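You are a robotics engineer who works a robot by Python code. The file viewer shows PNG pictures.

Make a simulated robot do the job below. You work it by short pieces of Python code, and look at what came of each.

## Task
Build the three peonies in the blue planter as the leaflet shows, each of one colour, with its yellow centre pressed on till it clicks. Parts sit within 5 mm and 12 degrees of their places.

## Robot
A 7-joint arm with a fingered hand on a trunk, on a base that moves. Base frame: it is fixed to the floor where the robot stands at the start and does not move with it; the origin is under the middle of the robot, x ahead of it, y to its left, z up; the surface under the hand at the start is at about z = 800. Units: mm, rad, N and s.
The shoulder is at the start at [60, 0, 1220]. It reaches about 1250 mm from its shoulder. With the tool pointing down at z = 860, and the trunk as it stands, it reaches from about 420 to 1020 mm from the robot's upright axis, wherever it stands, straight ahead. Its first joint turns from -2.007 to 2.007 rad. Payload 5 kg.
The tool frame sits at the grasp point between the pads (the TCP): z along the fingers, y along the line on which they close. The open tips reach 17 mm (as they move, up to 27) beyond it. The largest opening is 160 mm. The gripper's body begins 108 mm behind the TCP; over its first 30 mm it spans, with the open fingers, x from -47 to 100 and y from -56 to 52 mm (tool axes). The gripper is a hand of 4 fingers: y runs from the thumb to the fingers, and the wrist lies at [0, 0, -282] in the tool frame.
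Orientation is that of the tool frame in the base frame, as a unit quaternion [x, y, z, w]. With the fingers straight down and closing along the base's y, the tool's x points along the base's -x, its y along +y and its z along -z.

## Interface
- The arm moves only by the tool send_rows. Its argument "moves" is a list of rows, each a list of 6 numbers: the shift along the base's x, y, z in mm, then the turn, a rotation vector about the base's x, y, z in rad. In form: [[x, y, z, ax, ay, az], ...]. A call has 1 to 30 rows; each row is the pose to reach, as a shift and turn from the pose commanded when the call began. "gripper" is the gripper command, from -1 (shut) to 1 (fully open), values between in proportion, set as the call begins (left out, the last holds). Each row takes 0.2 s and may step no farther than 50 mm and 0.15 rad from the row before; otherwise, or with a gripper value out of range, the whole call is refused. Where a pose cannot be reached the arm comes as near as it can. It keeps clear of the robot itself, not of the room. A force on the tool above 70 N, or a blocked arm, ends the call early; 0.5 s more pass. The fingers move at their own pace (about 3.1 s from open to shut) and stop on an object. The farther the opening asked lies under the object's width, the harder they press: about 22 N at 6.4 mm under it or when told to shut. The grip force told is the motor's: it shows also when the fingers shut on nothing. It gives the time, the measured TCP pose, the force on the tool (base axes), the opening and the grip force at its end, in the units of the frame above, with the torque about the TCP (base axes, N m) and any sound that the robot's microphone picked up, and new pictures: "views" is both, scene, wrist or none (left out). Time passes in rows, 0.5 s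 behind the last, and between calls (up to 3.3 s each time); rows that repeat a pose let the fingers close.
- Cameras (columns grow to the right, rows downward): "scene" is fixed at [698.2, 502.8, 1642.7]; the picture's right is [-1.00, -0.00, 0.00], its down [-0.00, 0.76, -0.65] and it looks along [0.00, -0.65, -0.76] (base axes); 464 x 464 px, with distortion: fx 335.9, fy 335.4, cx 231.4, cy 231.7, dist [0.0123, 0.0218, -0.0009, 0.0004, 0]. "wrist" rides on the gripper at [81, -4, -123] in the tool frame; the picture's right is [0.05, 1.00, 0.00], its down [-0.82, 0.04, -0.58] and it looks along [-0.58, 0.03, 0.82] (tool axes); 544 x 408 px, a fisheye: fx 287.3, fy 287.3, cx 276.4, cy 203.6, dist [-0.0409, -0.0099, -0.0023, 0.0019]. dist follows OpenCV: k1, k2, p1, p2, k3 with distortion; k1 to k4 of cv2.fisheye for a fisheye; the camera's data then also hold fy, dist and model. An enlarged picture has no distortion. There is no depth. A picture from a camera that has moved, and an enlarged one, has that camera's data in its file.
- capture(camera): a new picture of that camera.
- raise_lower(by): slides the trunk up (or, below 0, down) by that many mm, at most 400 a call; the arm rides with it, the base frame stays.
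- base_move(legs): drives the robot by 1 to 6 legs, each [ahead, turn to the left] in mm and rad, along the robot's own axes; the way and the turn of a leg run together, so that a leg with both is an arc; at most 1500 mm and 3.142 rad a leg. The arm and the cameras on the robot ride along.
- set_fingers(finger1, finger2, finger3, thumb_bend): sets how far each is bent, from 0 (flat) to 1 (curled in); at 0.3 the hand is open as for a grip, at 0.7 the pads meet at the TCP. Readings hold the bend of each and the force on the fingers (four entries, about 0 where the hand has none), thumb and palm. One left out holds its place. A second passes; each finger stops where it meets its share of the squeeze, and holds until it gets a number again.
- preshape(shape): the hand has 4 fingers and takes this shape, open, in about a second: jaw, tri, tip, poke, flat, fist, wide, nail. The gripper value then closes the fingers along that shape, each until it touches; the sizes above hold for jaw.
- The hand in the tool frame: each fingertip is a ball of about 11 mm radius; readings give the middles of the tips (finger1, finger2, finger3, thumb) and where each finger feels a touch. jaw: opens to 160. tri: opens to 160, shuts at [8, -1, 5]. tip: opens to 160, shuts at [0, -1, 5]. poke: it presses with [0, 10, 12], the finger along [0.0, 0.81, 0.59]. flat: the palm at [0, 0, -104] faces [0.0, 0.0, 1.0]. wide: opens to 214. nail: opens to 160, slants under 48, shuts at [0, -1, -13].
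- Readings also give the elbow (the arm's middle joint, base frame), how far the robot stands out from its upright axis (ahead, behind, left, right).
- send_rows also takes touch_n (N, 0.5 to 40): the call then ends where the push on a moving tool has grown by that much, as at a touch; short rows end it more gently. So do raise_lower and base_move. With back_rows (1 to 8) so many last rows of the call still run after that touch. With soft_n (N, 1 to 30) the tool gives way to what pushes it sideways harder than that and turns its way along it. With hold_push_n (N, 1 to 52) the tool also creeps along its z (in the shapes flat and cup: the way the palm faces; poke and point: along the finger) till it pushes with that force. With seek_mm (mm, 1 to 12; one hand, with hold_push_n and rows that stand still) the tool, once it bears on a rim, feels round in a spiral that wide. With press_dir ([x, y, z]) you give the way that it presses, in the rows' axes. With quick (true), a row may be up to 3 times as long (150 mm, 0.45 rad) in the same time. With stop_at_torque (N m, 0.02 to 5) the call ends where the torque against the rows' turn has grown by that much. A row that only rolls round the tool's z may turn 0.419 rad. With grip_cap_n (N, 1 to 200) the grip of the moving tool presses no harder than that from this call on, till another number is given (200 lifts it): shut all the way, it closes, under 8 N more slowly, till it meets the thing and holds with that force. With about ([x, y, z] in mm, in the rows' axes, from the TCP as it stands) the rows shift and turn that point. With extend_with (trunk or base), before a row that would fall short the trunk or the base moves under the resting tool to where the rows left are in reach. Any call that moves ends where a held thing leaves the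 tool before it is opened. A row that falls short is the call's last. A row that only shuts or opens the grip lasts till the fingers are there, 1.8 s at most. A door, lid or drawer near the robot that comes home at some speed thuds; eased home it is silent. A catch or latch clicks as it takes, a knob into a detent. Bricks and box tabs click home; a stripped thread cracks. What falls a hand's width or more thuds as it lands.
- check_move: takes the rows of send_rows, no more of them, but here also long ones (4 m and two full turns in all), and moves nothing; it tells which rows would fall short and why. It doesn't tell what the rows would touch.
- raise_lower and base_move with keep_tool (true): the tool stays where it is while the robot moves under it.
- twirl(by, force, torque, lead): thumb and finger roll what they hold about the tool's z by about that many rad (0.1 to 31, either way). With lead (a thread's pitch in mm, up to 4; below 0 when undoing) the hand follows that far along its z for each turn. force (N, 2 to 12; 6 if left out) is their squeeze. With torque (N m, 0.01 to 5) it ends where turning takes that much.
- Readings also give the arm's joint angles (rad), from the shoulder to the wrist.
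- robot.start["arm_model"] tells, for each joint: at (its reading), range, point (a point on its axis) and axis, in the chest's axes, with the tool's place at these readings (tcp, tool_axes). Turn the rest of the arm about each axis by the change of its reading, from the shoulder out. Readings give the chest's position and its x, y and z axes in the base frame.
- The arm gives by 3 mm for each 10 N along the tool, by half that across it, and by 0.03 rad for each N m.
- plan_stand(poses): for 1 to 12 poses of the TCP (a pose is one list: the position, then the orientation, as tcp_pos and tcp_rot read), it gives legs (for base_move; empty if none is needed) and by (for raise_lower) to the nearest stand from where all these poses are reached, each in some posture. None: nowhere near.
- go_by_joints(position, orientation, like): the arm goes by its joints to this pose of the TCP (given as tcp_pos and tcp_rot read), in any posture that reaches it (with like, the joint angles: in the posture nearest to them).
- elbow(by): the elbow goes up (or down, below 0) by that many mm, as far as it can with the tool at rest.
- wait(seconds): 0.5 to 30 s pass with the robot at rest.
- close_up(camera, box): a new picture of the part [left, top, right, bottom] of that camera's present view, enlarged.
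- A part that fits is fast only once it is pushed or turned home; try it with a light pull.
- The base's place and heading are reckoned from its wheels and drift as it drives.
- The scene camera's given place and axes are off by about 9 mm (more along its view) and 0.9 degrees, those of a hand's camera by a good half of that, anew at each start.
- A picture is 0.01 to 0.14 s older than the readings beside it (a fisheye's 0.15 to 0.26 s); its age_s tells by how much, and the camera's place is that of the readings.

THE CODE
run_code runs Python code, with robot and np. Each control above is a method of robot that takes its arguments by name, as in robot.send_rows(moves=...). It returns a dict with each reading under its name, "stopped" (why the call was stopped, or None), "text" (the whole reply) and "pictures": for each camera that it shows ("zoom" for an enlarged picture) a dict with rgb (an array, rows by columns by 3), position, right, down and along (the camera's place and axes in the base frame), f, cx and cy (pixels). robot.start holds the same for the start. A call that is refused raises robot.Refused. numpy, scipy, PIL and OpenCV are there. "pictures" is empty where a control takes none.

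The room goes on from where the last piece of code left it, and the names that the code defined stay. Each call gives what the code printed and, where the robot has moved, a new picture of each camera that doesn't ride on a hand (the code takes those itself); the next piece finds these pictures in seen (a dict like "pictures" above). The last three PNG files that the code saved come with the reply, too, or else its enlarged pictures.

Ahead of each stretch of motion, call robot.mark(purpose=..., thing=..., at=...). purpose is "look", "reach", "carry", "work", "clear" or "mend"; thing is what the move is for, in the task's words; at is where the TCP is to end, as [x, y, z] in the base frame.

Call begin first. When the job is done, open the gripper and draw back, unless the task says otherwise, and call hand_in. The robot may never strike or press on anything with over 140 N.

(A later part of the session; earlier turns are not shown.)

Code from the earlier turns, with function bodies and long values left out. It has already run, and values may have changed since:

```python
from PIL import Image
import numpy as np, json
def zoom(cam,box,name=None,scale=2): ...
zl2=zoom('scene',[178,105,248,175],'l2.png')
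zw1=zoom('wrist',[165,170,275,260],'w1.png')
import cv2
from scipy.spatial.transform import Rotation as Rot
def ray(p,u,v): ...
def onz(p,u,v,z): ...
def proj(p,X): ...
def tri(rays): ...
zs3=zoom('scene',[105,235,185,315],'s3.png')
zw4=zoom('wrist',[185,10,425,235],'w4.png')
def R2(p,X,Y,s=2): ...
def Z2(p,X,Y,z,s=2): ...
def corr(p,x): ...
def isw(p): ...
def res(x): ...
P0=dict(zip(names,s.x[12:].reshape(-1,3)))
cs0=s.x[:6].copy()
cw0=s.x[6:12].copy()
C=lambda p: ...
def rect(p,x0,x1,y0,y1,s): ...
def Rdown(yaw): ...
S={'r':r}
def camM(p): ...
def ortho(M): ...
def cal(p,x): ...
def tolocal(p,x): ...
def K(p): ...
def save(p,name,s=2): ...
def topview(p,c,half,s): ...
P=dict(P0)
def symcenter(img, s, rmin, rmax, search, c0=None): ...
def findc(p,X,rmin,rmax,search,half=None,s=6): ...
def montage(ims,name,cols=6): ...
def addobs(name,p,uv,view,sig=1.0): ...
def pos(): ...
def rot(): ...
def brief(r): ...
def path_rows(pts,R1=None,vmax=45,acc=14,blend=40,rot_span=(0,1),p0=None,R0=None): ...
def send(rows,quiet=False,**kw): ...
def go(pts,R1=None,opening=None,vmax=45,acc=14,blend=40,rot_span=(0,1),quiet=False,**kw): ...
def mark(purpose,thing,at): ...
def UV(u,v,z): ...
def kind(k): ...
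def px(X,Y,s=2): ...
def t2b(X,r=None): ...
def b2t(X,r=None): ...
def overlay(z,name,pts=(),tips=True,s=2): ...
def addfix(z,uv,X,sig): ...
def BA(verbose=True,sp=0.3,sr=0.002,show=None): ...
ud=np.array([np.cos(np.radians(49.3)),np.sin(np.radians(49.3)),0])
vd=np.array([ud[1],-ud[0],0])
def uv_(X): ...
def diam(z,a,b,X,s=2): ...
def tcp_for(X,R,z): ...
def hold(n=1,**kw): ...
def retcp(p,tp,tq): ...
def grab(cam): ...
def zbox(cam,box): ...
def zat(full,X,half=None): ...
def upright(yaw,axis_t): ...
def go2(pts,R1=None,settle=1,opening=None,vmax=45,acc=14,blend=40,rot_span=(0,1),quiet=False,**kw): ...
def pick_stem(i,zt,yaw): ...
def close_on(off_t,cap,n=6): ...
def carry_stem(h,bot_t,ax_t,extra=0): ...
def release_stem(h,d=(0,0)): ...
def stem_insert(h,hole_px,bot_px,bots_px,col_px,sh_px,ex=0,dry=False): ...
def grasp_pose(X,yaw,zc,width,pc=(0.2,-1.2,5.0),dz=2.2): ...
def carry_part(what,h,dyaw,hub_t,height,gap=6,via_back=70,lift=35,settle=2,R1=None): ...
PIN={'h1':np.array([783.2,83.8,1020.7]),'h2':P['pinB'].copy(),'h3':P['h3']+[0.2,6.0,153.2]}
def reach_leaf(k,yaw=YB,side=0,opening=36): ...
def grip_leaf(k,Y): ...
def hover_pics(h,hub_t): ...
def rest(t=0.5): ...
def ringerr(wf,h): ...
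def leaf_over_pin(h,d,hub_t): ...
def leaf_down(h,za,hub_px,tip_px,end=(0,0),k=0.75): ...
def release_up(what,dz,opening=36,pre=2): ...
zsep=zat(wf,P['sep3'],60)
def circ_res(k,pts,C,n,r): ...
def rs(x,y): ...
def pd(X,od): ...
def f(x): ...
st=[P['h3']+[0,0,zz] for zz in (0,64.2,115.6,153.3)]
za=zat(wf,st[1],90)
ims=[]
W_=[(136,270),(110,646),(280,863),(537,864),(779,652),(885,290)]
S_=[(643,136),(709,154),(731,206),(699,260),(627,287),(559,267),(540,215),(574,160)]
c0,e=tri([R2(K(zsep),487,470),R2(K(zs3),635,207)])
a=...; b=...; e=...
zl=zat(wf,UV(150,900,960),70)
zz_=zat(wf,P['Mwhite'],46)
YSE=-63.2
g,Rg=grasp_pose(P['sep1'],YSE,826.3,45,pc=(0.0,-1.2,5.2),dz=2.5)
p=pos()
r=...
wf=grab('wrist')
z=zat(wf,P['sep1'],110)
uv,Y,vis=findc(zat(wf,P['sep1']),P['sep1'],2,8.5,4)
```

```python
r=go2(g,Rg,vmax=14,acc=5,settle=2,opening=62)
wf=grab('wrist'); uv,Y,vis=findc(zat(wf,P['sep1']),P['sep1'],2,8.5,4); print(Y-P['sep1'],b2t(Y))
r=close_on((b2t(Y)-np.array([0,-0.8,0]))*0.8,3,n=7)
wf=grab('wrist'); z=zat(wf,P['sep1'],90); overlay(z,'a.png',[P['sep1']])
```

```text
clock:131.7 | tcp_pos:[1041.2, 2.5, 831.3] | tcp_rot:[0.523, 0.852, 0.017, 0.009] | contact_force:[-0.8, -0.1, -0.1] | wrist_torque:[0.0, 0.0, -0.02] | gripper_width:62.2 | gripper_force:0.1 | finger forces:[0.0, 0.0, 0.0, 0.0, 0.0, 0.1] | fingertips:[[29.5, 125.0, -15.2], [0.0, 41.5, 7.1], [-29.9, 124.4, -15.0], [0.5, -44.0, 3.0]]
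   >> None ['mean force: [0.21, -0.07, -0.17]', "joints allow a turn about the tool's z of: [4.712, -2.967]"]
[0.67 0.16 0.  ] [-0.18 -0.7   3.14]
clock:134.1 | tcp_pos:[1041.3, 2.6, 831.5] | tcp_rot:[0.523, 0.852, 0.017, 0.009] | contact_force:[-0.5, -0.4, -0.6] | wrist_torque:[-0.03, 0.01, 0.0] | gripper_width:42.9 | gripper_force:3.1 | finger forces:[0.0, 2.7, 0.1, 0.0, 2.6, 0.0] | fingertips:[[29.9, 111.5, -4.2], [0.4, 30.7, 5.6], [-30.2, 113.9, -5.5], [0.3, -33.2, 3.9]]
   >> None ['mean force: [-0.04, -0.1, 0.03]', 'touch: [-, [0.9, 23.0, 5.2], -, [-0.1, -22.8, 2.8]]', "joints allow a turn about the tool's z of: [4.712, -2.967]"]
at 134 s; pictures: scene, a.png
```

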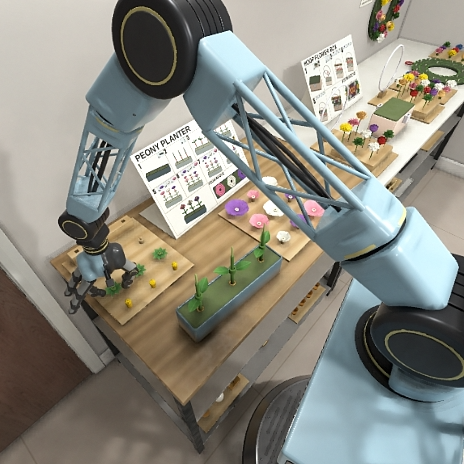

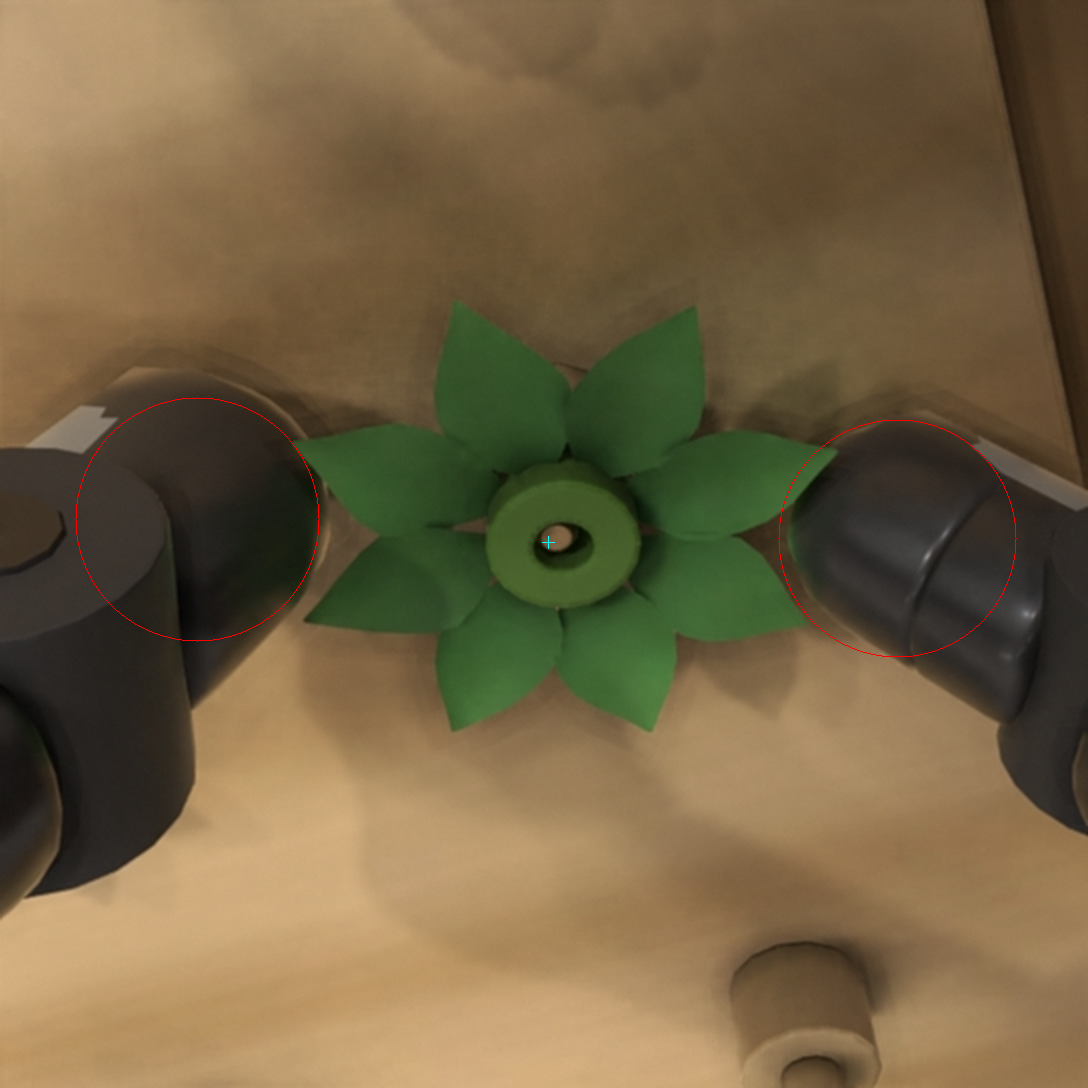

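```python
uv,Y2,vis=findc(zat(wf,P['sep1']),P['sep1'],2,8.5,4); hub_t=b2t(Y2); print(hub_t)
def carry_part(what,h,dyaw,hub_t,height,gap=6,via_back=70,lift=35,settle=2,R1=None,**kw):
    R1=R1 if R1 is not None else Rot.from_euler('z',dyaw,degrees=True)*rot()
    t=PIN[h]+[0,0,gap+height]-R1.apply(hub_t); p=pos()
    mark('carry',what,t)
    dirn=p-t; dirn[2]=0; dirn/=np.linalg.norm(dirn)
    pts=[p+[0,0,lift+55],t+dirn*via_back+[0,0,36],t+[0,0,18],t]
    rows=path_rows(pts,R1,42,9,[55,60,16],(0.12,0.85))
    rows=[[0,0,2.5,0,0,0]]+rows; rows=(rows+[rows[-1]]*settle)[:30]
    return send(rows,**kw)
r=carry_part('left sepal onto the left pin','h1',-49.5,hub_t,7,gap=6,grip_cap_n=5)
```

```text
[-0.56 -0.12  3.36]
clock:137.6 | tcp_pos:[782.8, 83.9, 1037.6] | tcp_rot:[0.832, 0.554, 0.01, 0.013] | contact_force:[0.1, -0.2, 0.3] | wrist_torque:[0.0, -0.01, 0.0] | gripper_width:42.2 | gripper_force:4.8 | finger forces:[0.0, 4.1, 0.0, 0.0, 4.2, 0.0] | fingertips:[[30.2, 100.1, 0.4], [0.4, 30.7, 5.6], [-29.5, 98.9, 2.3], [0.3, -33.2, 3.9]]
   >> None ['mean force: [0.28, 0.45, -0.13]', 'touch: [-, [-0.7, 21.1, 4.7], -, [0.1, -22.4, 1.7]]', "joints allow a turn about the tool's z of: [4.189, -4.014]"]
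at 138 s; pictures: scene, 303_zoom.png
```

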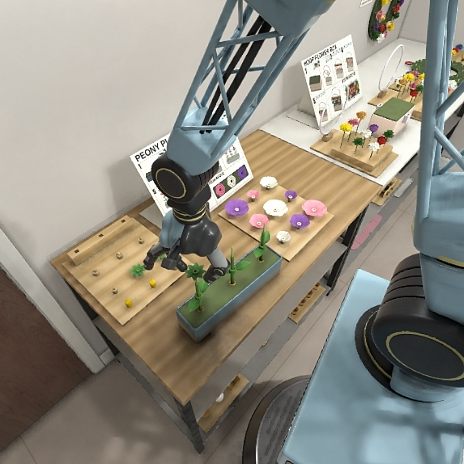

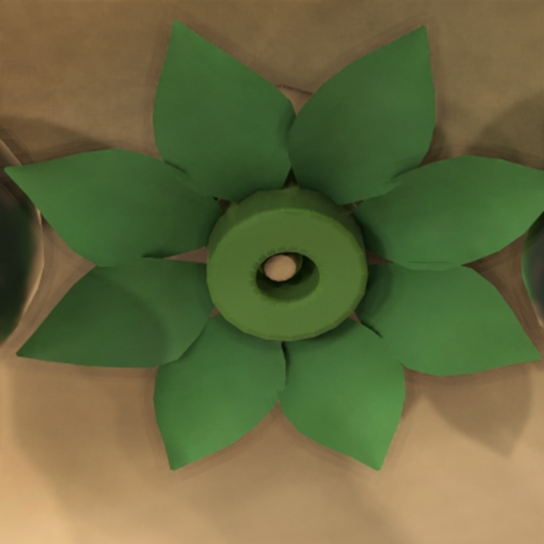

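```python
r=rest(); print(r['tcp_pos'])
wf,sf,za,zs=hover_pics('h1',hub_t)
zc=zat(wf,t2b(hub_t),60); overlay(zc,'c.png',[t2b(hub_t),PIN['h1']-[0,0,37.7]],tips=False)
```

```text
[782.9, 83.8, 1037.7]
at 138 s; pictures: scene, a.png, b.png, c.png
```

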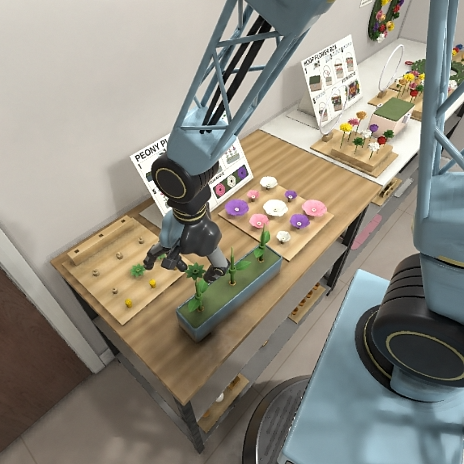

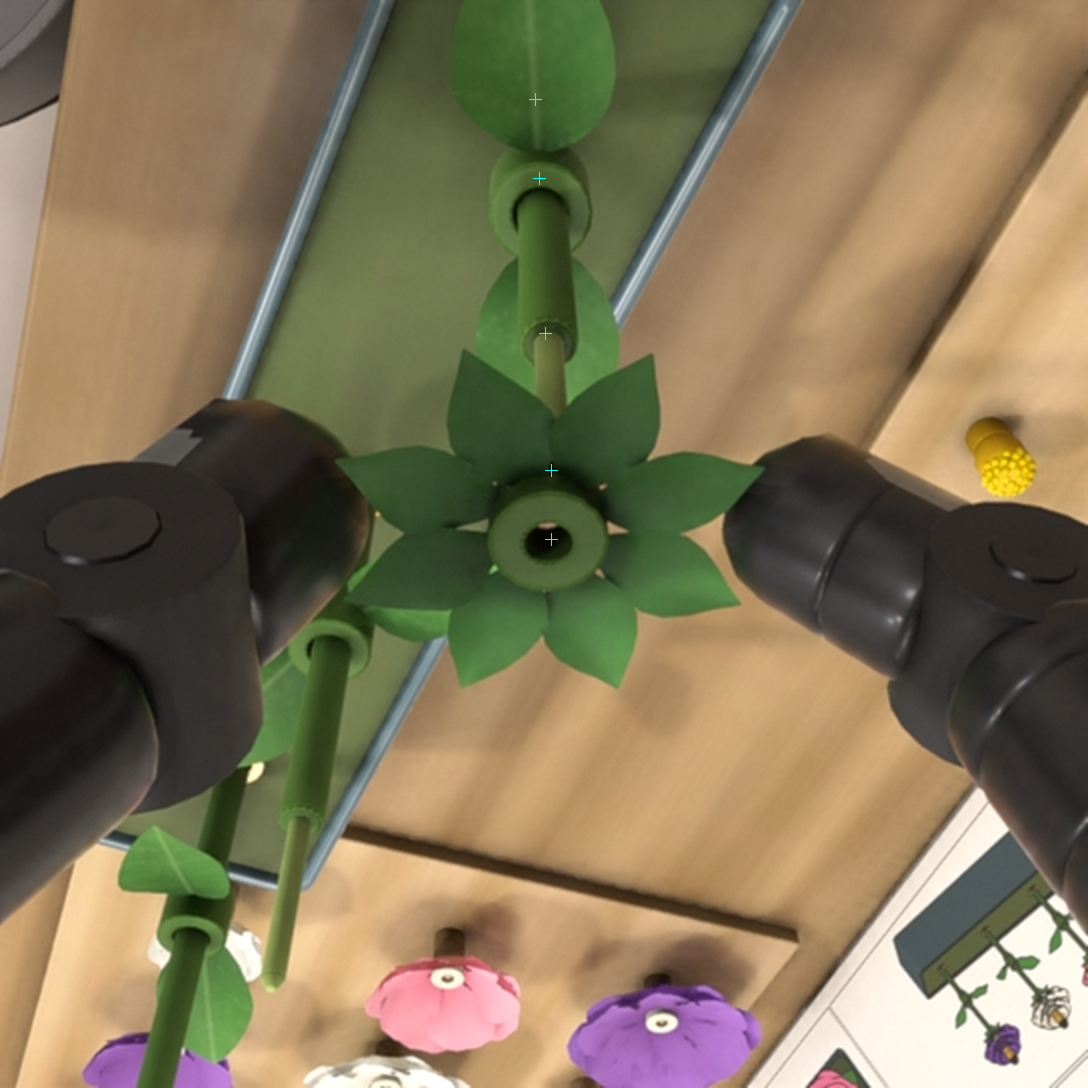

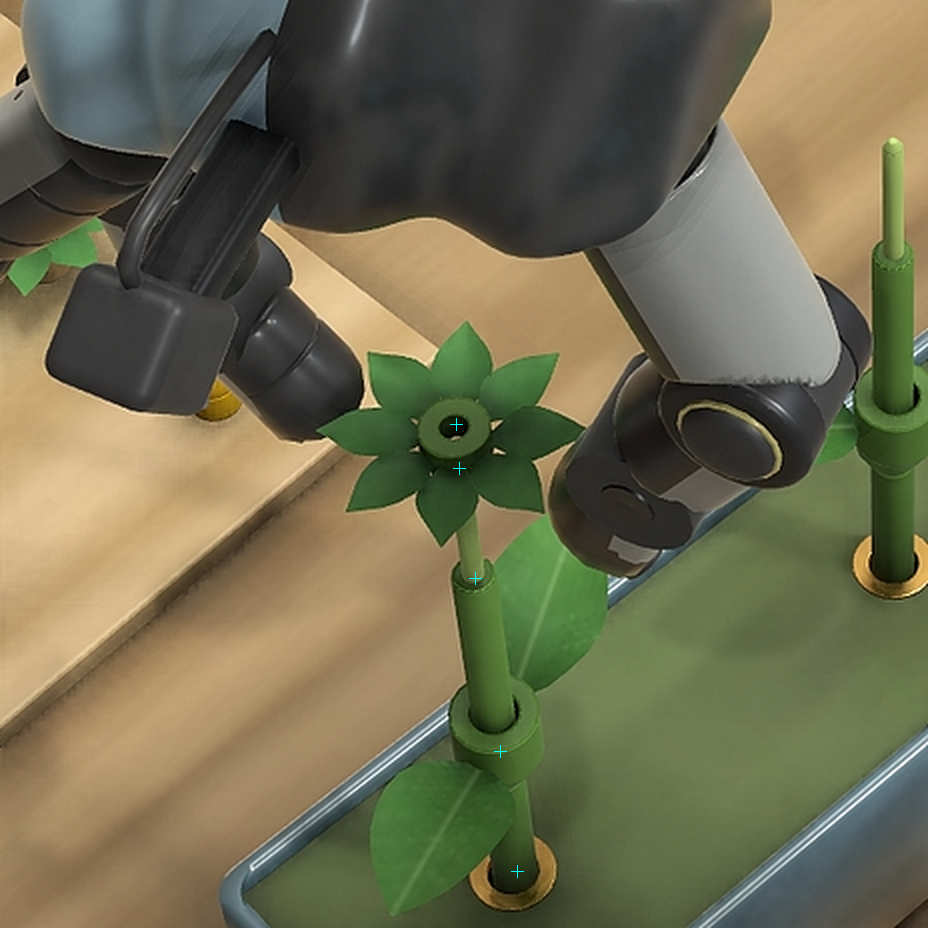

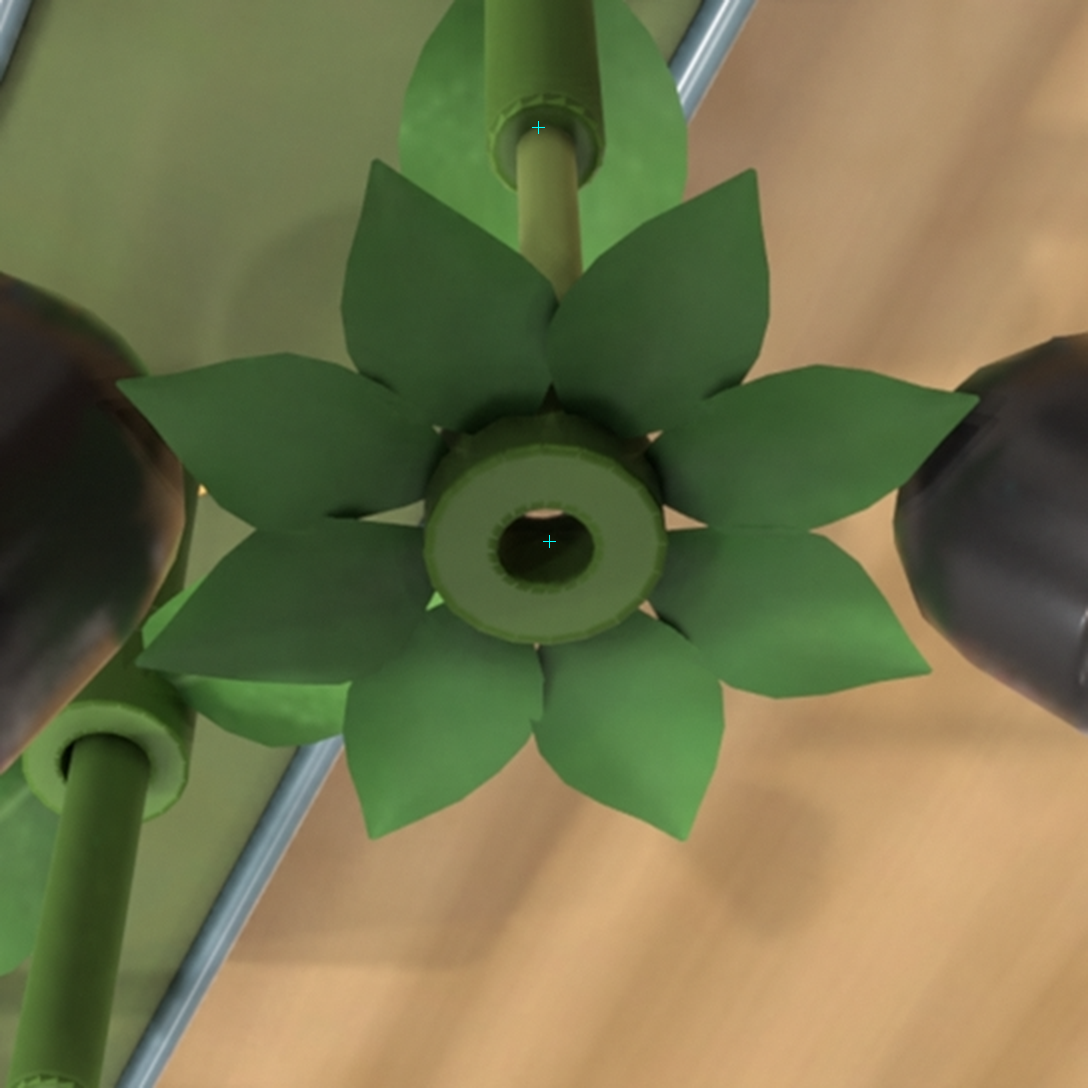

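```python
zh_=t2b(hub_t)[2]
Hw=Z2(K(zc),545,547,zh_); Sw=Z2(K(zc),547,147,983.0); Hs=Z2(K(zs),454,428,zh_); Ss=Z2(K(zs),474,577,983.0)
print(Sw-Hw,Ss-Hs,tri([R2(K(zc),545,547),R2(K(zs),454,428)]),zh_)
d=(0.6*(Sw-Hw)+0.4*(Ss-Hs))[:2]
def thread(d,total,gap=6,touch=2.0,step=4.0):
    rows=[[d[0]*.6,d[1]*.6,-0.6,0,0,0],[d[0],d[1],-1.8,0,0,0]]
    zz=1.8
    while zz<total:
        zz+=2.2 if zz<gap+6 else step; rows.append([d[0],d[1],-min(zz,total),0,0,0])
    return send(rows,touch_n=touch)
r=thread(d,zh_-983-2)
wf=grab('wrist'); zc=zat(wf,t2b(hub_t),70); overlay(zc,'c.png',[t2b(hub_t),PIN['h1']],tips=False); print(t2b(hub_t))
```

```text
[  0.96  -0.96 -51.34] [  0.37  -0.58 -51.34] (array([ 782.78,   84.85, 1036.17]), [0.4985064180249856, 0.49850641802486567]) 1034.3356446235657
clock:142.0 | tcp_pos:[784.8, 82.7, 988.7] | tcp_rot:[0.832, 0.555, 0.01, 0.013] | contact_force:[-0.4, 0.6, -0.7] | wrist_torque:[-0.01, 0.07, 0.03] | gripper_width:31.0 | gripper_force:5.0 | finger forces:[0.0, 0.3, 0.1, 0.1, 0.2, 0.0] | fingertips:[[29.8, 99.5, 1.5], [-0.5, 21.2, 4.7], [-29.5, 98.9, 2.3], [0.3, -27.2, 3.3]]
   >> None ["joints allow a turn about the tool's z of: [4.189, -4.014]"]
[784.58  82.2  985.34]
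at 142 s; pictures: scene, c.png
```

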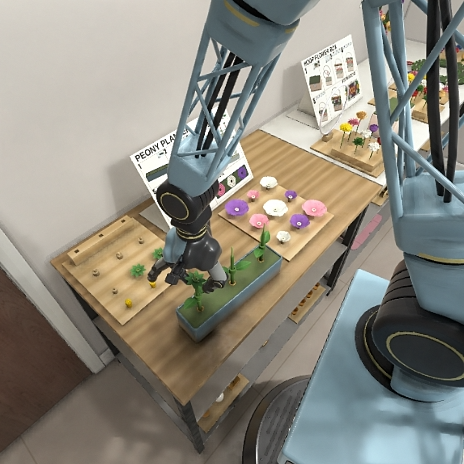

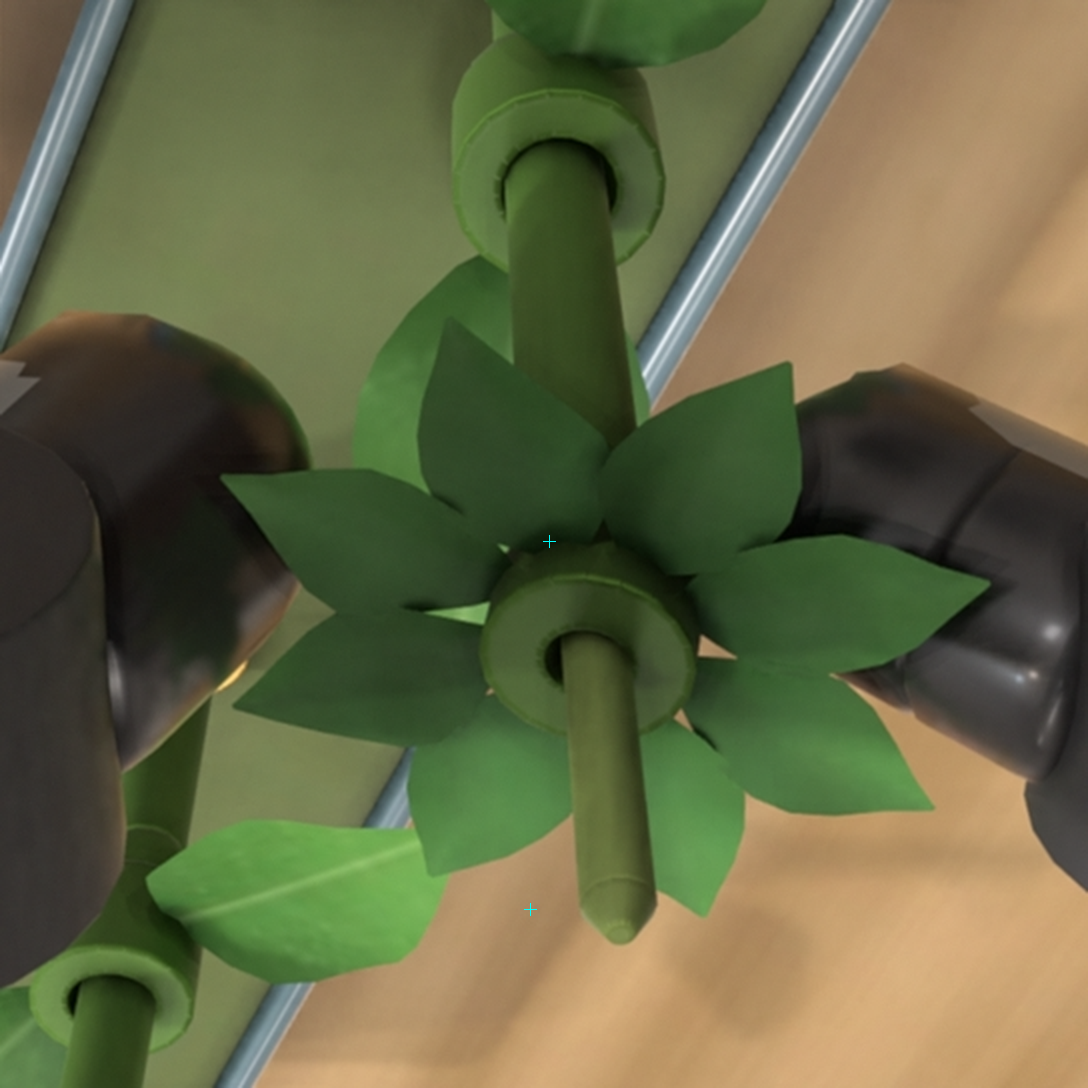

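```python
wf=robot.capture(camera='wrist')['pictures']['wrist']; save(wf,'w.png')
mark('clear','left sepal',pos()+[0,0,62])
r=send([[0]*6]*5,gripper=66/80-1)
wf=grab('wrist'); zc=zat(wf,t2b(hub_t),90); overlay(zc,'c.png',[PIN['h1']-[0,0,31],PIN['h1']],tips=False)
```

```text
clock:143.8 | tcp_pos:[784.7, 82.7, 988.8] | tcp_rot:[0.832, 0.555, 0.01, 0.013] | contact_force:[0.9, -0.1, 0.1] | wrist_torque:[-0.02, -0.03, 0.02] | gripper_width:65.2 | gripper_force:0.1 | finger forces:[0.1, 0.1, 0.0, 0.1, 0.0, 0.0] | fingertips:[[30.4, 124.8, -15.8], [0.0, 43.2, 5.9], [-30.0, 124.8, -14.7], [-0.8, -45.2, 3.1]]
   >> None ['mean force: [-0.12, 0.05, 0.24]', "joints allow a turn about the tool's z of: [4.189, -4.014]"]
at 144 s; pictures: scene, w.png, c.png
```

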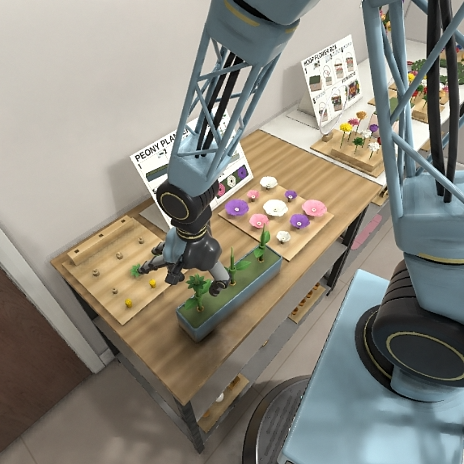

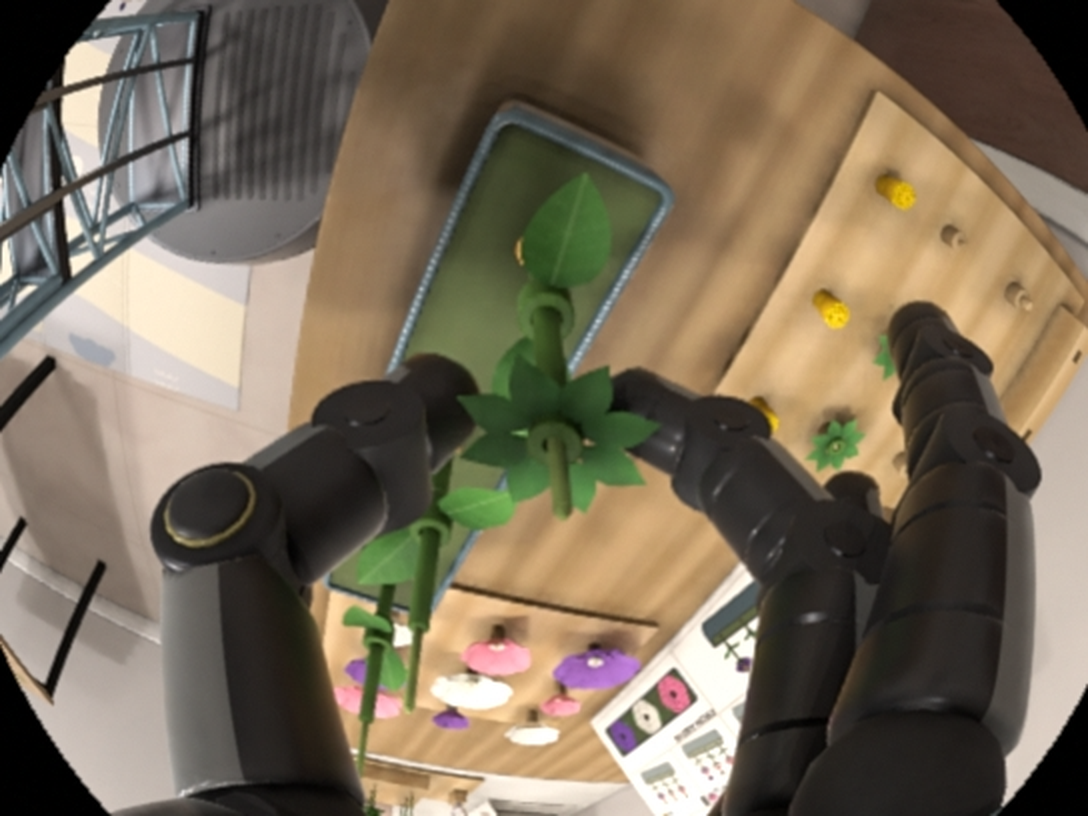

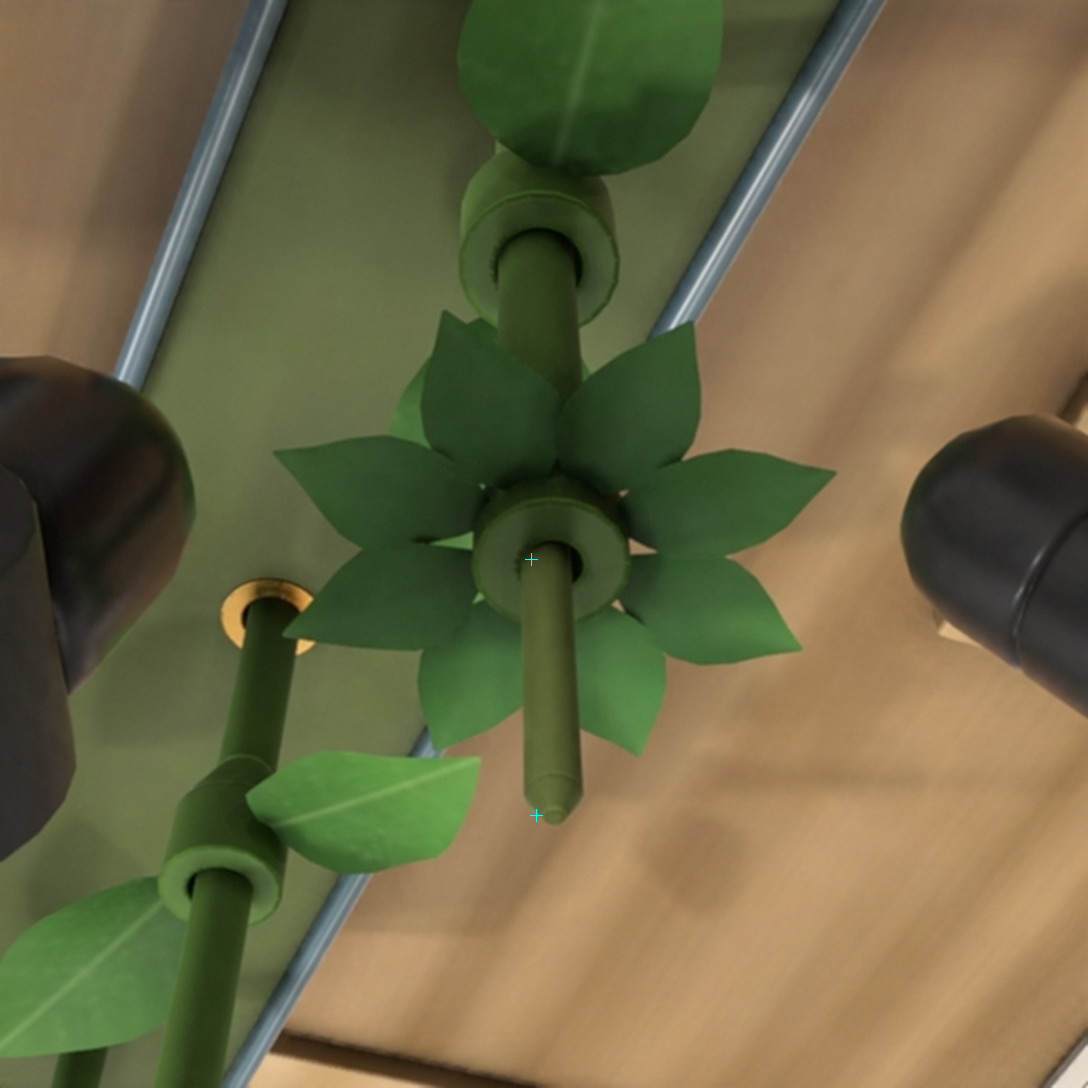

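```python
r=go2(pos()+[0,0,60],None,vmax=24,acc=8,settle=0)
wf=grab('wrist'); sf=grab('scene')
za=zat(wf,P['h1']+[0,0,90],100); overlay(za,'b.png',[PIN['h1']-[0,0,31],PIN['h1']],tips=False)
zs=zat(sf,P['h1']+[0,0,80]); overlay(zs,'c.png',[PIN['h1']-[0,0,31],PIN['h1']],tips=False)
def reach_part(k,what,yaw,zc,width,opening,rr,pc=(0.0,-1.0,5.2),dz=2.5,side=np.zeros(3),first=100,ztop=110):
    g,Rg=grasp_pose(P[k],yaw,zc,width,pc=pc,dz=dz)
    mark('reach',what,g); p=pos(); dirn=g-p; dirn[2]=0; L=np.linalg.norm(dirn); dirn/=L
    r=go2([p+min(first,L*0.6)*dirn+[0,0,6],g+[0,0,ztop]+side,g+[0,0,40],g],Rg,blend=[55,55,20],rot_span=(0.0,0.65),settle=2,acc=10,vmax=42,opening=opening)
    return g,Rg
def look_part(k,rr,half=100):
    wf=grab('wrist'); z=zat(wf,P[k],half); overlay(z,'a.png',[P[k]])
    uv,Y,vis=findc(zat(wf,P[k]),P[k],rr[0],rr[1],4); print('seen-model',Y-P[k],'in tool',b2t(Y)); return Y
g,Rg=reach_part('sep2','middle sepal',YSE,825.8,45,62,(2,8.5))
Y=look_part('sep2',(2,8.5))
```

```text
clock:145.3 | tcp_pos:[784.1, 82.5, 1047.9] | tcp_rot:[0.832, 0.555, 0.01, 0.014] | contact_force:[-0.7, -0.1, -0.3] | wrist_torque:[0.03, 0.01, 0.01] | gripper_width:65.3 | gripper_force:0.1 | finger forces:[0.0, 0.0, 0.0, 0.1, 0.1, 0.0] | fingertips:[[30.4, 124.8, -15.8], [0.0, 43.2, 5.9], [-30.0, 124.8, -14.7], [-0.8, -45.2, 3.1]]
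   >> None ["joints allow a turn about the tool's z of: [4.189, -4.014]"]
clock:148.5 | tcp_pos:[986.3, -59.1, 830.0] | tcp_rot:[0.524, 0.851, 0.016, 0.009] | contact_force:[0.3, -0.5, 0.4] | wrist_torque:[-0.01, 0.04, -0.01] | gripper_width:62.1 | gripper_force:0.1 | finger forces:[0.1, 0.0, 0.0, 0.0, 0.0, 0.0] | fingertips:[[29.9, 125.1, -15.0], [0.4, 41.2, 6.4], [-29.8, 124.1, -14.9], [0.3, -43.9, 3.7]]
   >> None ['mean force: [0.12, -0.3, -0.23]', "joints allow a turn about the tool's z of: [4.887, -2.793]"]
seen-model [0.75 3.1  0.  ] in tool [-0.31 -0.79  1.81]
at 149 s; pictures: scene, b.png, c.png, a.png
```

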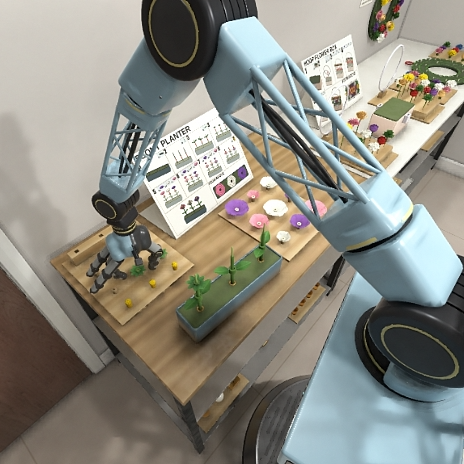

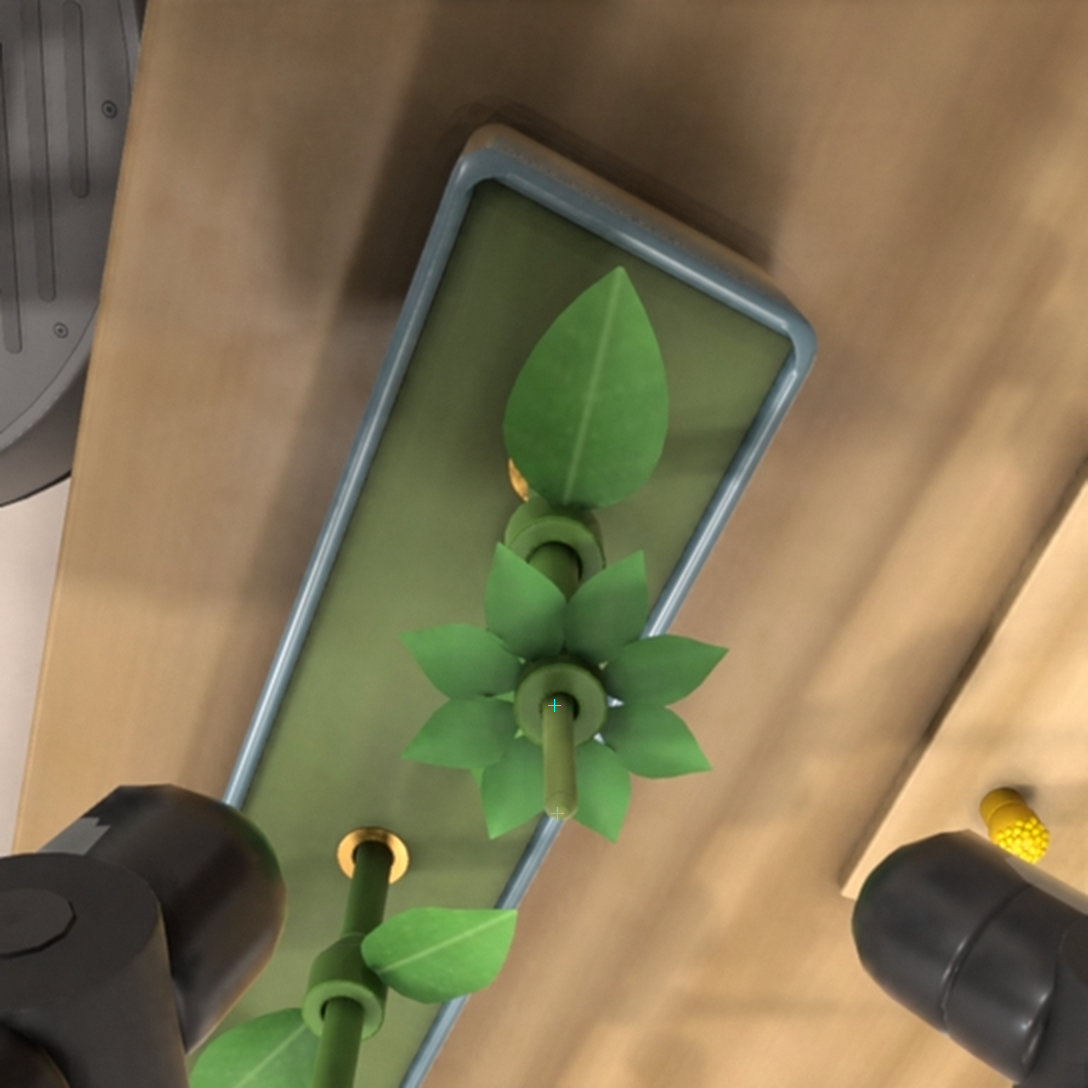

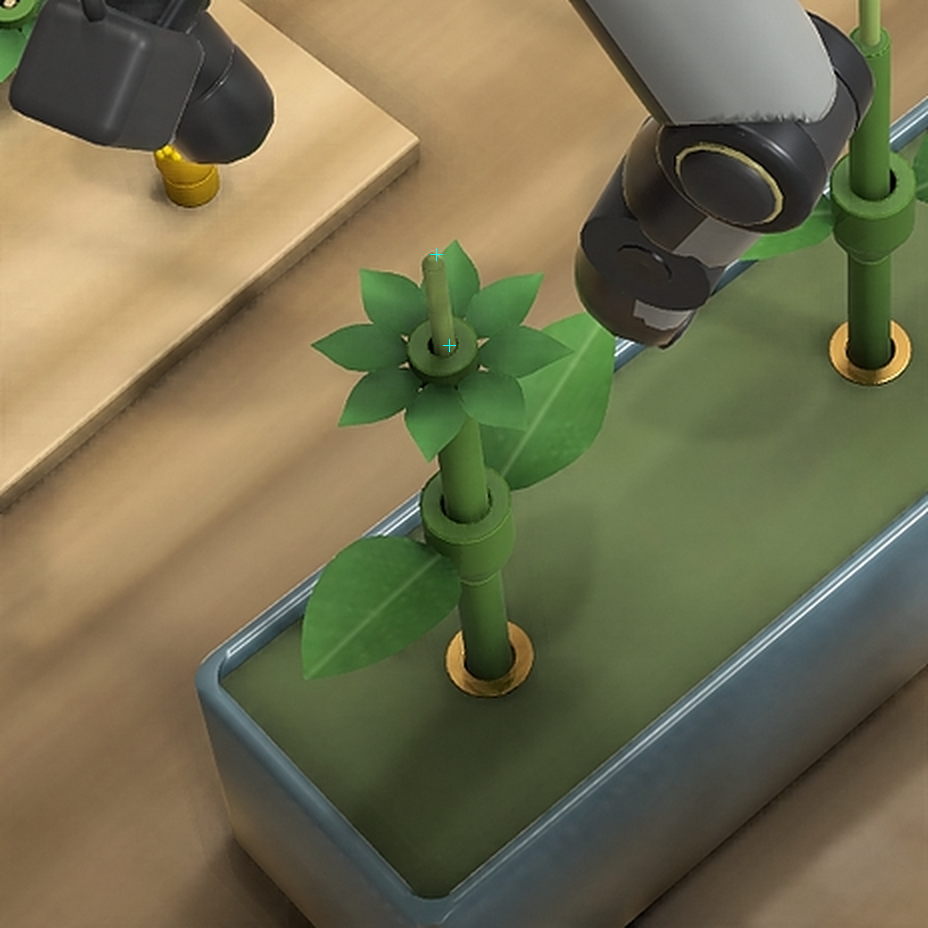

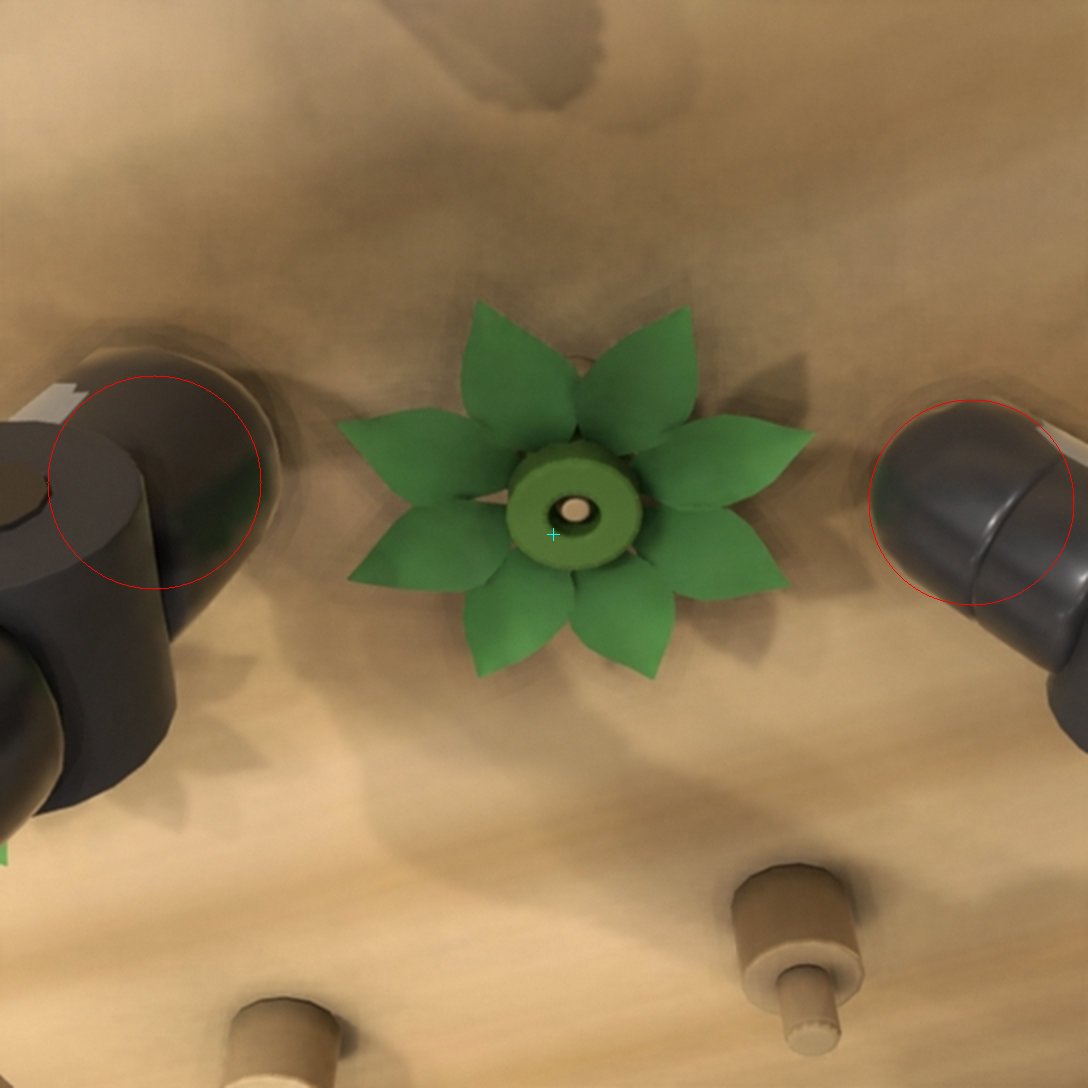

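```python
a=Z2(K(za),621,268,937.5); b=Z2(K(za),556,566,931.6); print('leaf1 yaw',np.degrees(np.arctan2(*(a-b)[[1,0]]))-44.9)
a=Z2(K(zs),306,679,937.5); b=Z2(K(zs),467,506,931.6); print('leaf1 yaw scene',np.degrees(np.arctan2(*(a-b)[[1,0]]))-44.9, 'tip',Z2(K(zs),432,258,1020.6)-PIN['h1'])
print(g); r=rest(); print(r['tcp_pos'],r['chest position'],r['chest axes']); Y=look_part('sep2',(2,8.5))
```

```text
leaf1 yaw 13.482754162736484
leaf1 yaw scene 12.528732444569606 tip [ 0.62  0.78 -0.1 ]
[985.76 -62.44 831.03]
[986.2, -59.1, 830.2] [365.6, 312.8, 1223.5] [[0.8701, -0.4927, -0.0142], [0.4928, 0.8701, 0.0], [0.0124, -0.0071, 0.9999]]
seen-model [0.65 2.33 0.  ] in tool [-1.   -1.15  2.  ]
at 149 s; pictures: scene, a.png
```

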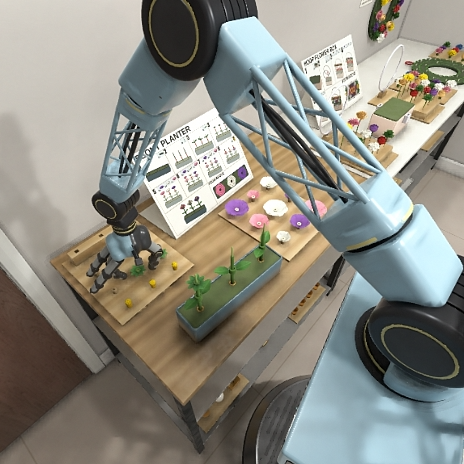

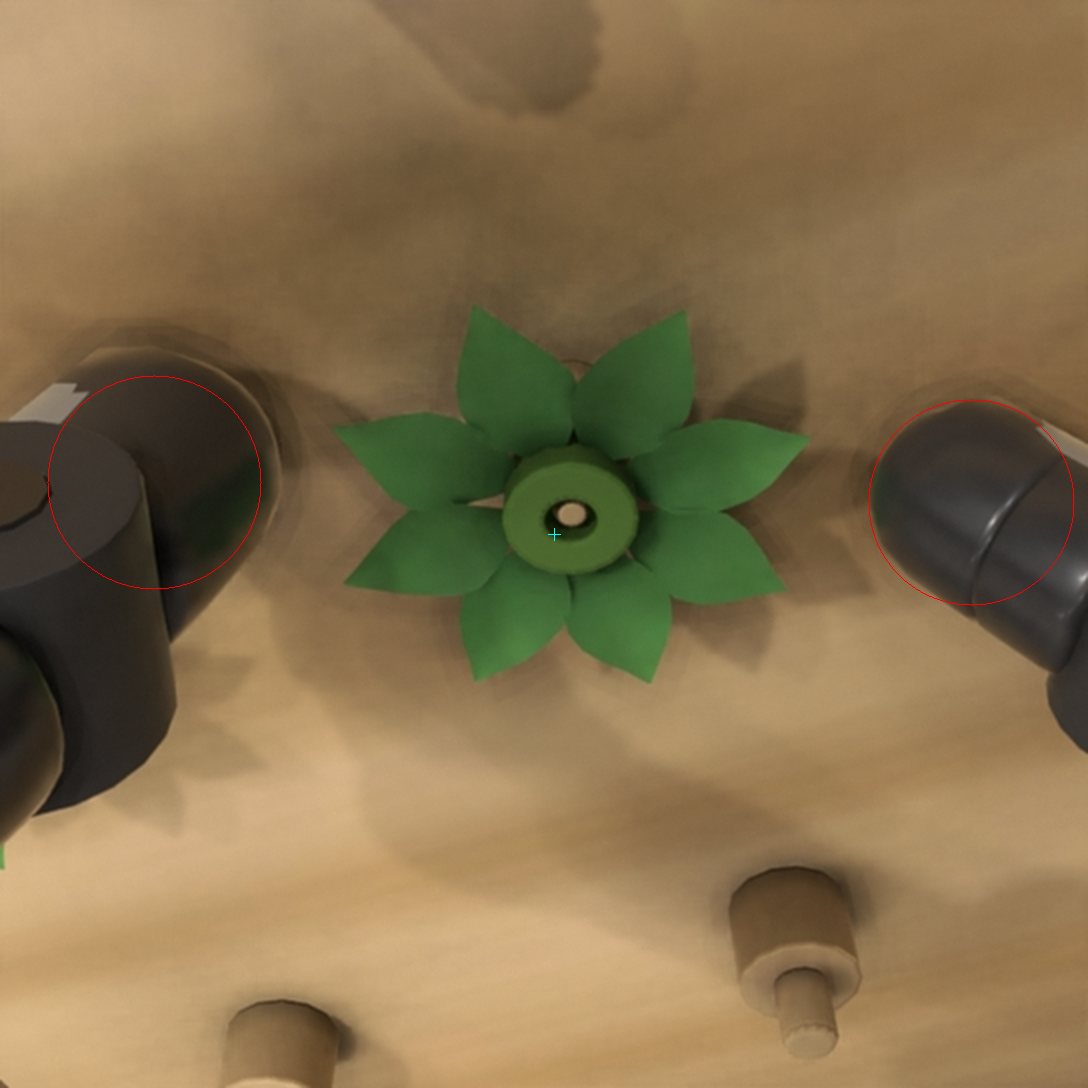

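```python
# keep an own estimate of the pose: commanded motion plus a share of each (noisy) reading
S['est']=pos()-(Y-P['sep2'])*np.array([1,1,0])+[0,0,0.4]; S['Rest']=rot()
def send(rows,quiet=False,**kw):
    r=robot.send_rows(moves=[[float(x) for x in a] for a in rows],**kw); S['r']=r
    m=np.array(r['tcp_pos'],float)
    if r['stopped'] or 'hold_push_n' in kw or 'about' in kw or 'soft_n' in kw:
        e=S['est']+np.array(rows[-1][:3]); S['est']=np.array([0.5*(e[0]+m[0]),0.5*(e[1]+m[1]),m[2]]) if np.linalg.norm((e-m)[:2])<4 else m
    else:
        e=S['est']+np.array(rows[-1][:3]); S['est']=e+0.3*(m-e) if np.linalg.norm(m-e)<6 else m
    if not quiet: brief(r); print('   est',S['est'])
    return r
def pos(): return S['est'].copy()
def t2b(X,r=None):
    if r is not None: return np.array(r['tcp_pos'])+Rot.from_quat(r['tcp_rot']).apply(X)
    return pos()+rot().apply(X)
def b2t(X,r=None):
    if r is not None: return Rot.from_quat(r['tcp_rot']).inv().apply(np.array(X)-np.array(r['tcp_pos']))
    return rot().inv().apply(np.array(X)-pos())
def grab(cam):
    p=robot.capture(camera=cam)['pictures'][cam]; p['cam']=cam
    if cam=='wrist': retcp(p,pos(),S['r']['tcp_rot'])
    return p
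def zbox(cam,box):
    z=robot.close_up(camera=cam,box=[int(b) for b in box])['pictures']['zoom']; z['cam']=cam
    if cam=='wrist': retcp(z,pos(),S['r']['tcp_rot'])
    return z
def close_on(off_t,cap,n=6,dz=0):
    d=rot().apply([off_t[0],off_t[1],0]); d[2]=dz
    return send([list(d*0.6)+[0,0,0]]+[list(d)+[0,0,0]]*(n-1),gripper=-1,grip_cap_n=cap)
Y=look_part('sep2',(2,8.5))
r=close_on((b2t(Y)-np.array([0,-0.6,0]))*0.8,4,n=6,dz=0.8)
wf=grab('wrist'); uv,Y2,vis=findc(zat(wf,P['sep2']),P['sep2'],2,8.5,4); hub_t=b2t(Y2); print(hub_t)
assert 38<S['r']['gripper_width']<48
r=carry_part('middle sepal onto the middle pin','h2',-4.5,hub_t,7,gap=6)
```

```text
seen-model [ 0.19 -0.27  0.  ] in tool [-1.32 -1.11  2.4 ]
clock:151.4 | tcp_pos:[985.8, -62.2, 830.7] | tcp_rot:[0.524, 0.851, 0.016, 0.009] | contact_force:[0.5, 0.0, 0.8] | wrist_torque:[-0.02, 0.0, -0.03] | gripper_width:41.2 | gripper_force:4.0 | finger forces:[0.0, 3.6, 0.0, 0.0, 3.6, 0.0] | fingertips:[[29.2, 106.8, -1.0], [-0.5, 31.8, 5.6], [-29.4, 106.4, -1.2], [0.0, -34.3, 3.9]]
   >> None ['mean force: [0.05, -0.38, 0.11]', 'touch: [-, [-0.4, 22.7, 3.9], -, [0.0, -23.1, 1.9]]', "joints allow a turn about the tool's z of: [4.887, -2.793]"]
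   est [985.7  -62.45 831.19]
[-1.58 -0.36  3.01]
clock:154.9 | tcp_pos:[701.3, 2.3, 1037.0] | tcp_rot:[0.556, 0.831, 0.016, 0.014] | contact_force:[0.3, 0.5, -0.3] | wrist_torque:[0.0, -0.03, 0.01] | gripper_width:41.2 | gripper_force:4.2 | finger forces:[0.0, 3.4, 0.1, 0.0, 3.4, 0.1] | fingertips:[[29.2, 106.8, -1.0], [0.6, 29.5, 6.5], [-29.4, 106.4, -1.2], [0.0, -34.3, 3.9]]
   >> None ['mean force: [0.03, -0.18, -0.02]', 'touch: [-, [0.0, 22.1, 3.4], -, [-0.4, -24.3, 1.6]]', "joints allow a turn about the tool's z of: [5.411, -2.967]"]
   est [ 701.87    2.87 1036.65]
at 155 s; pictures: scene, a.png
```

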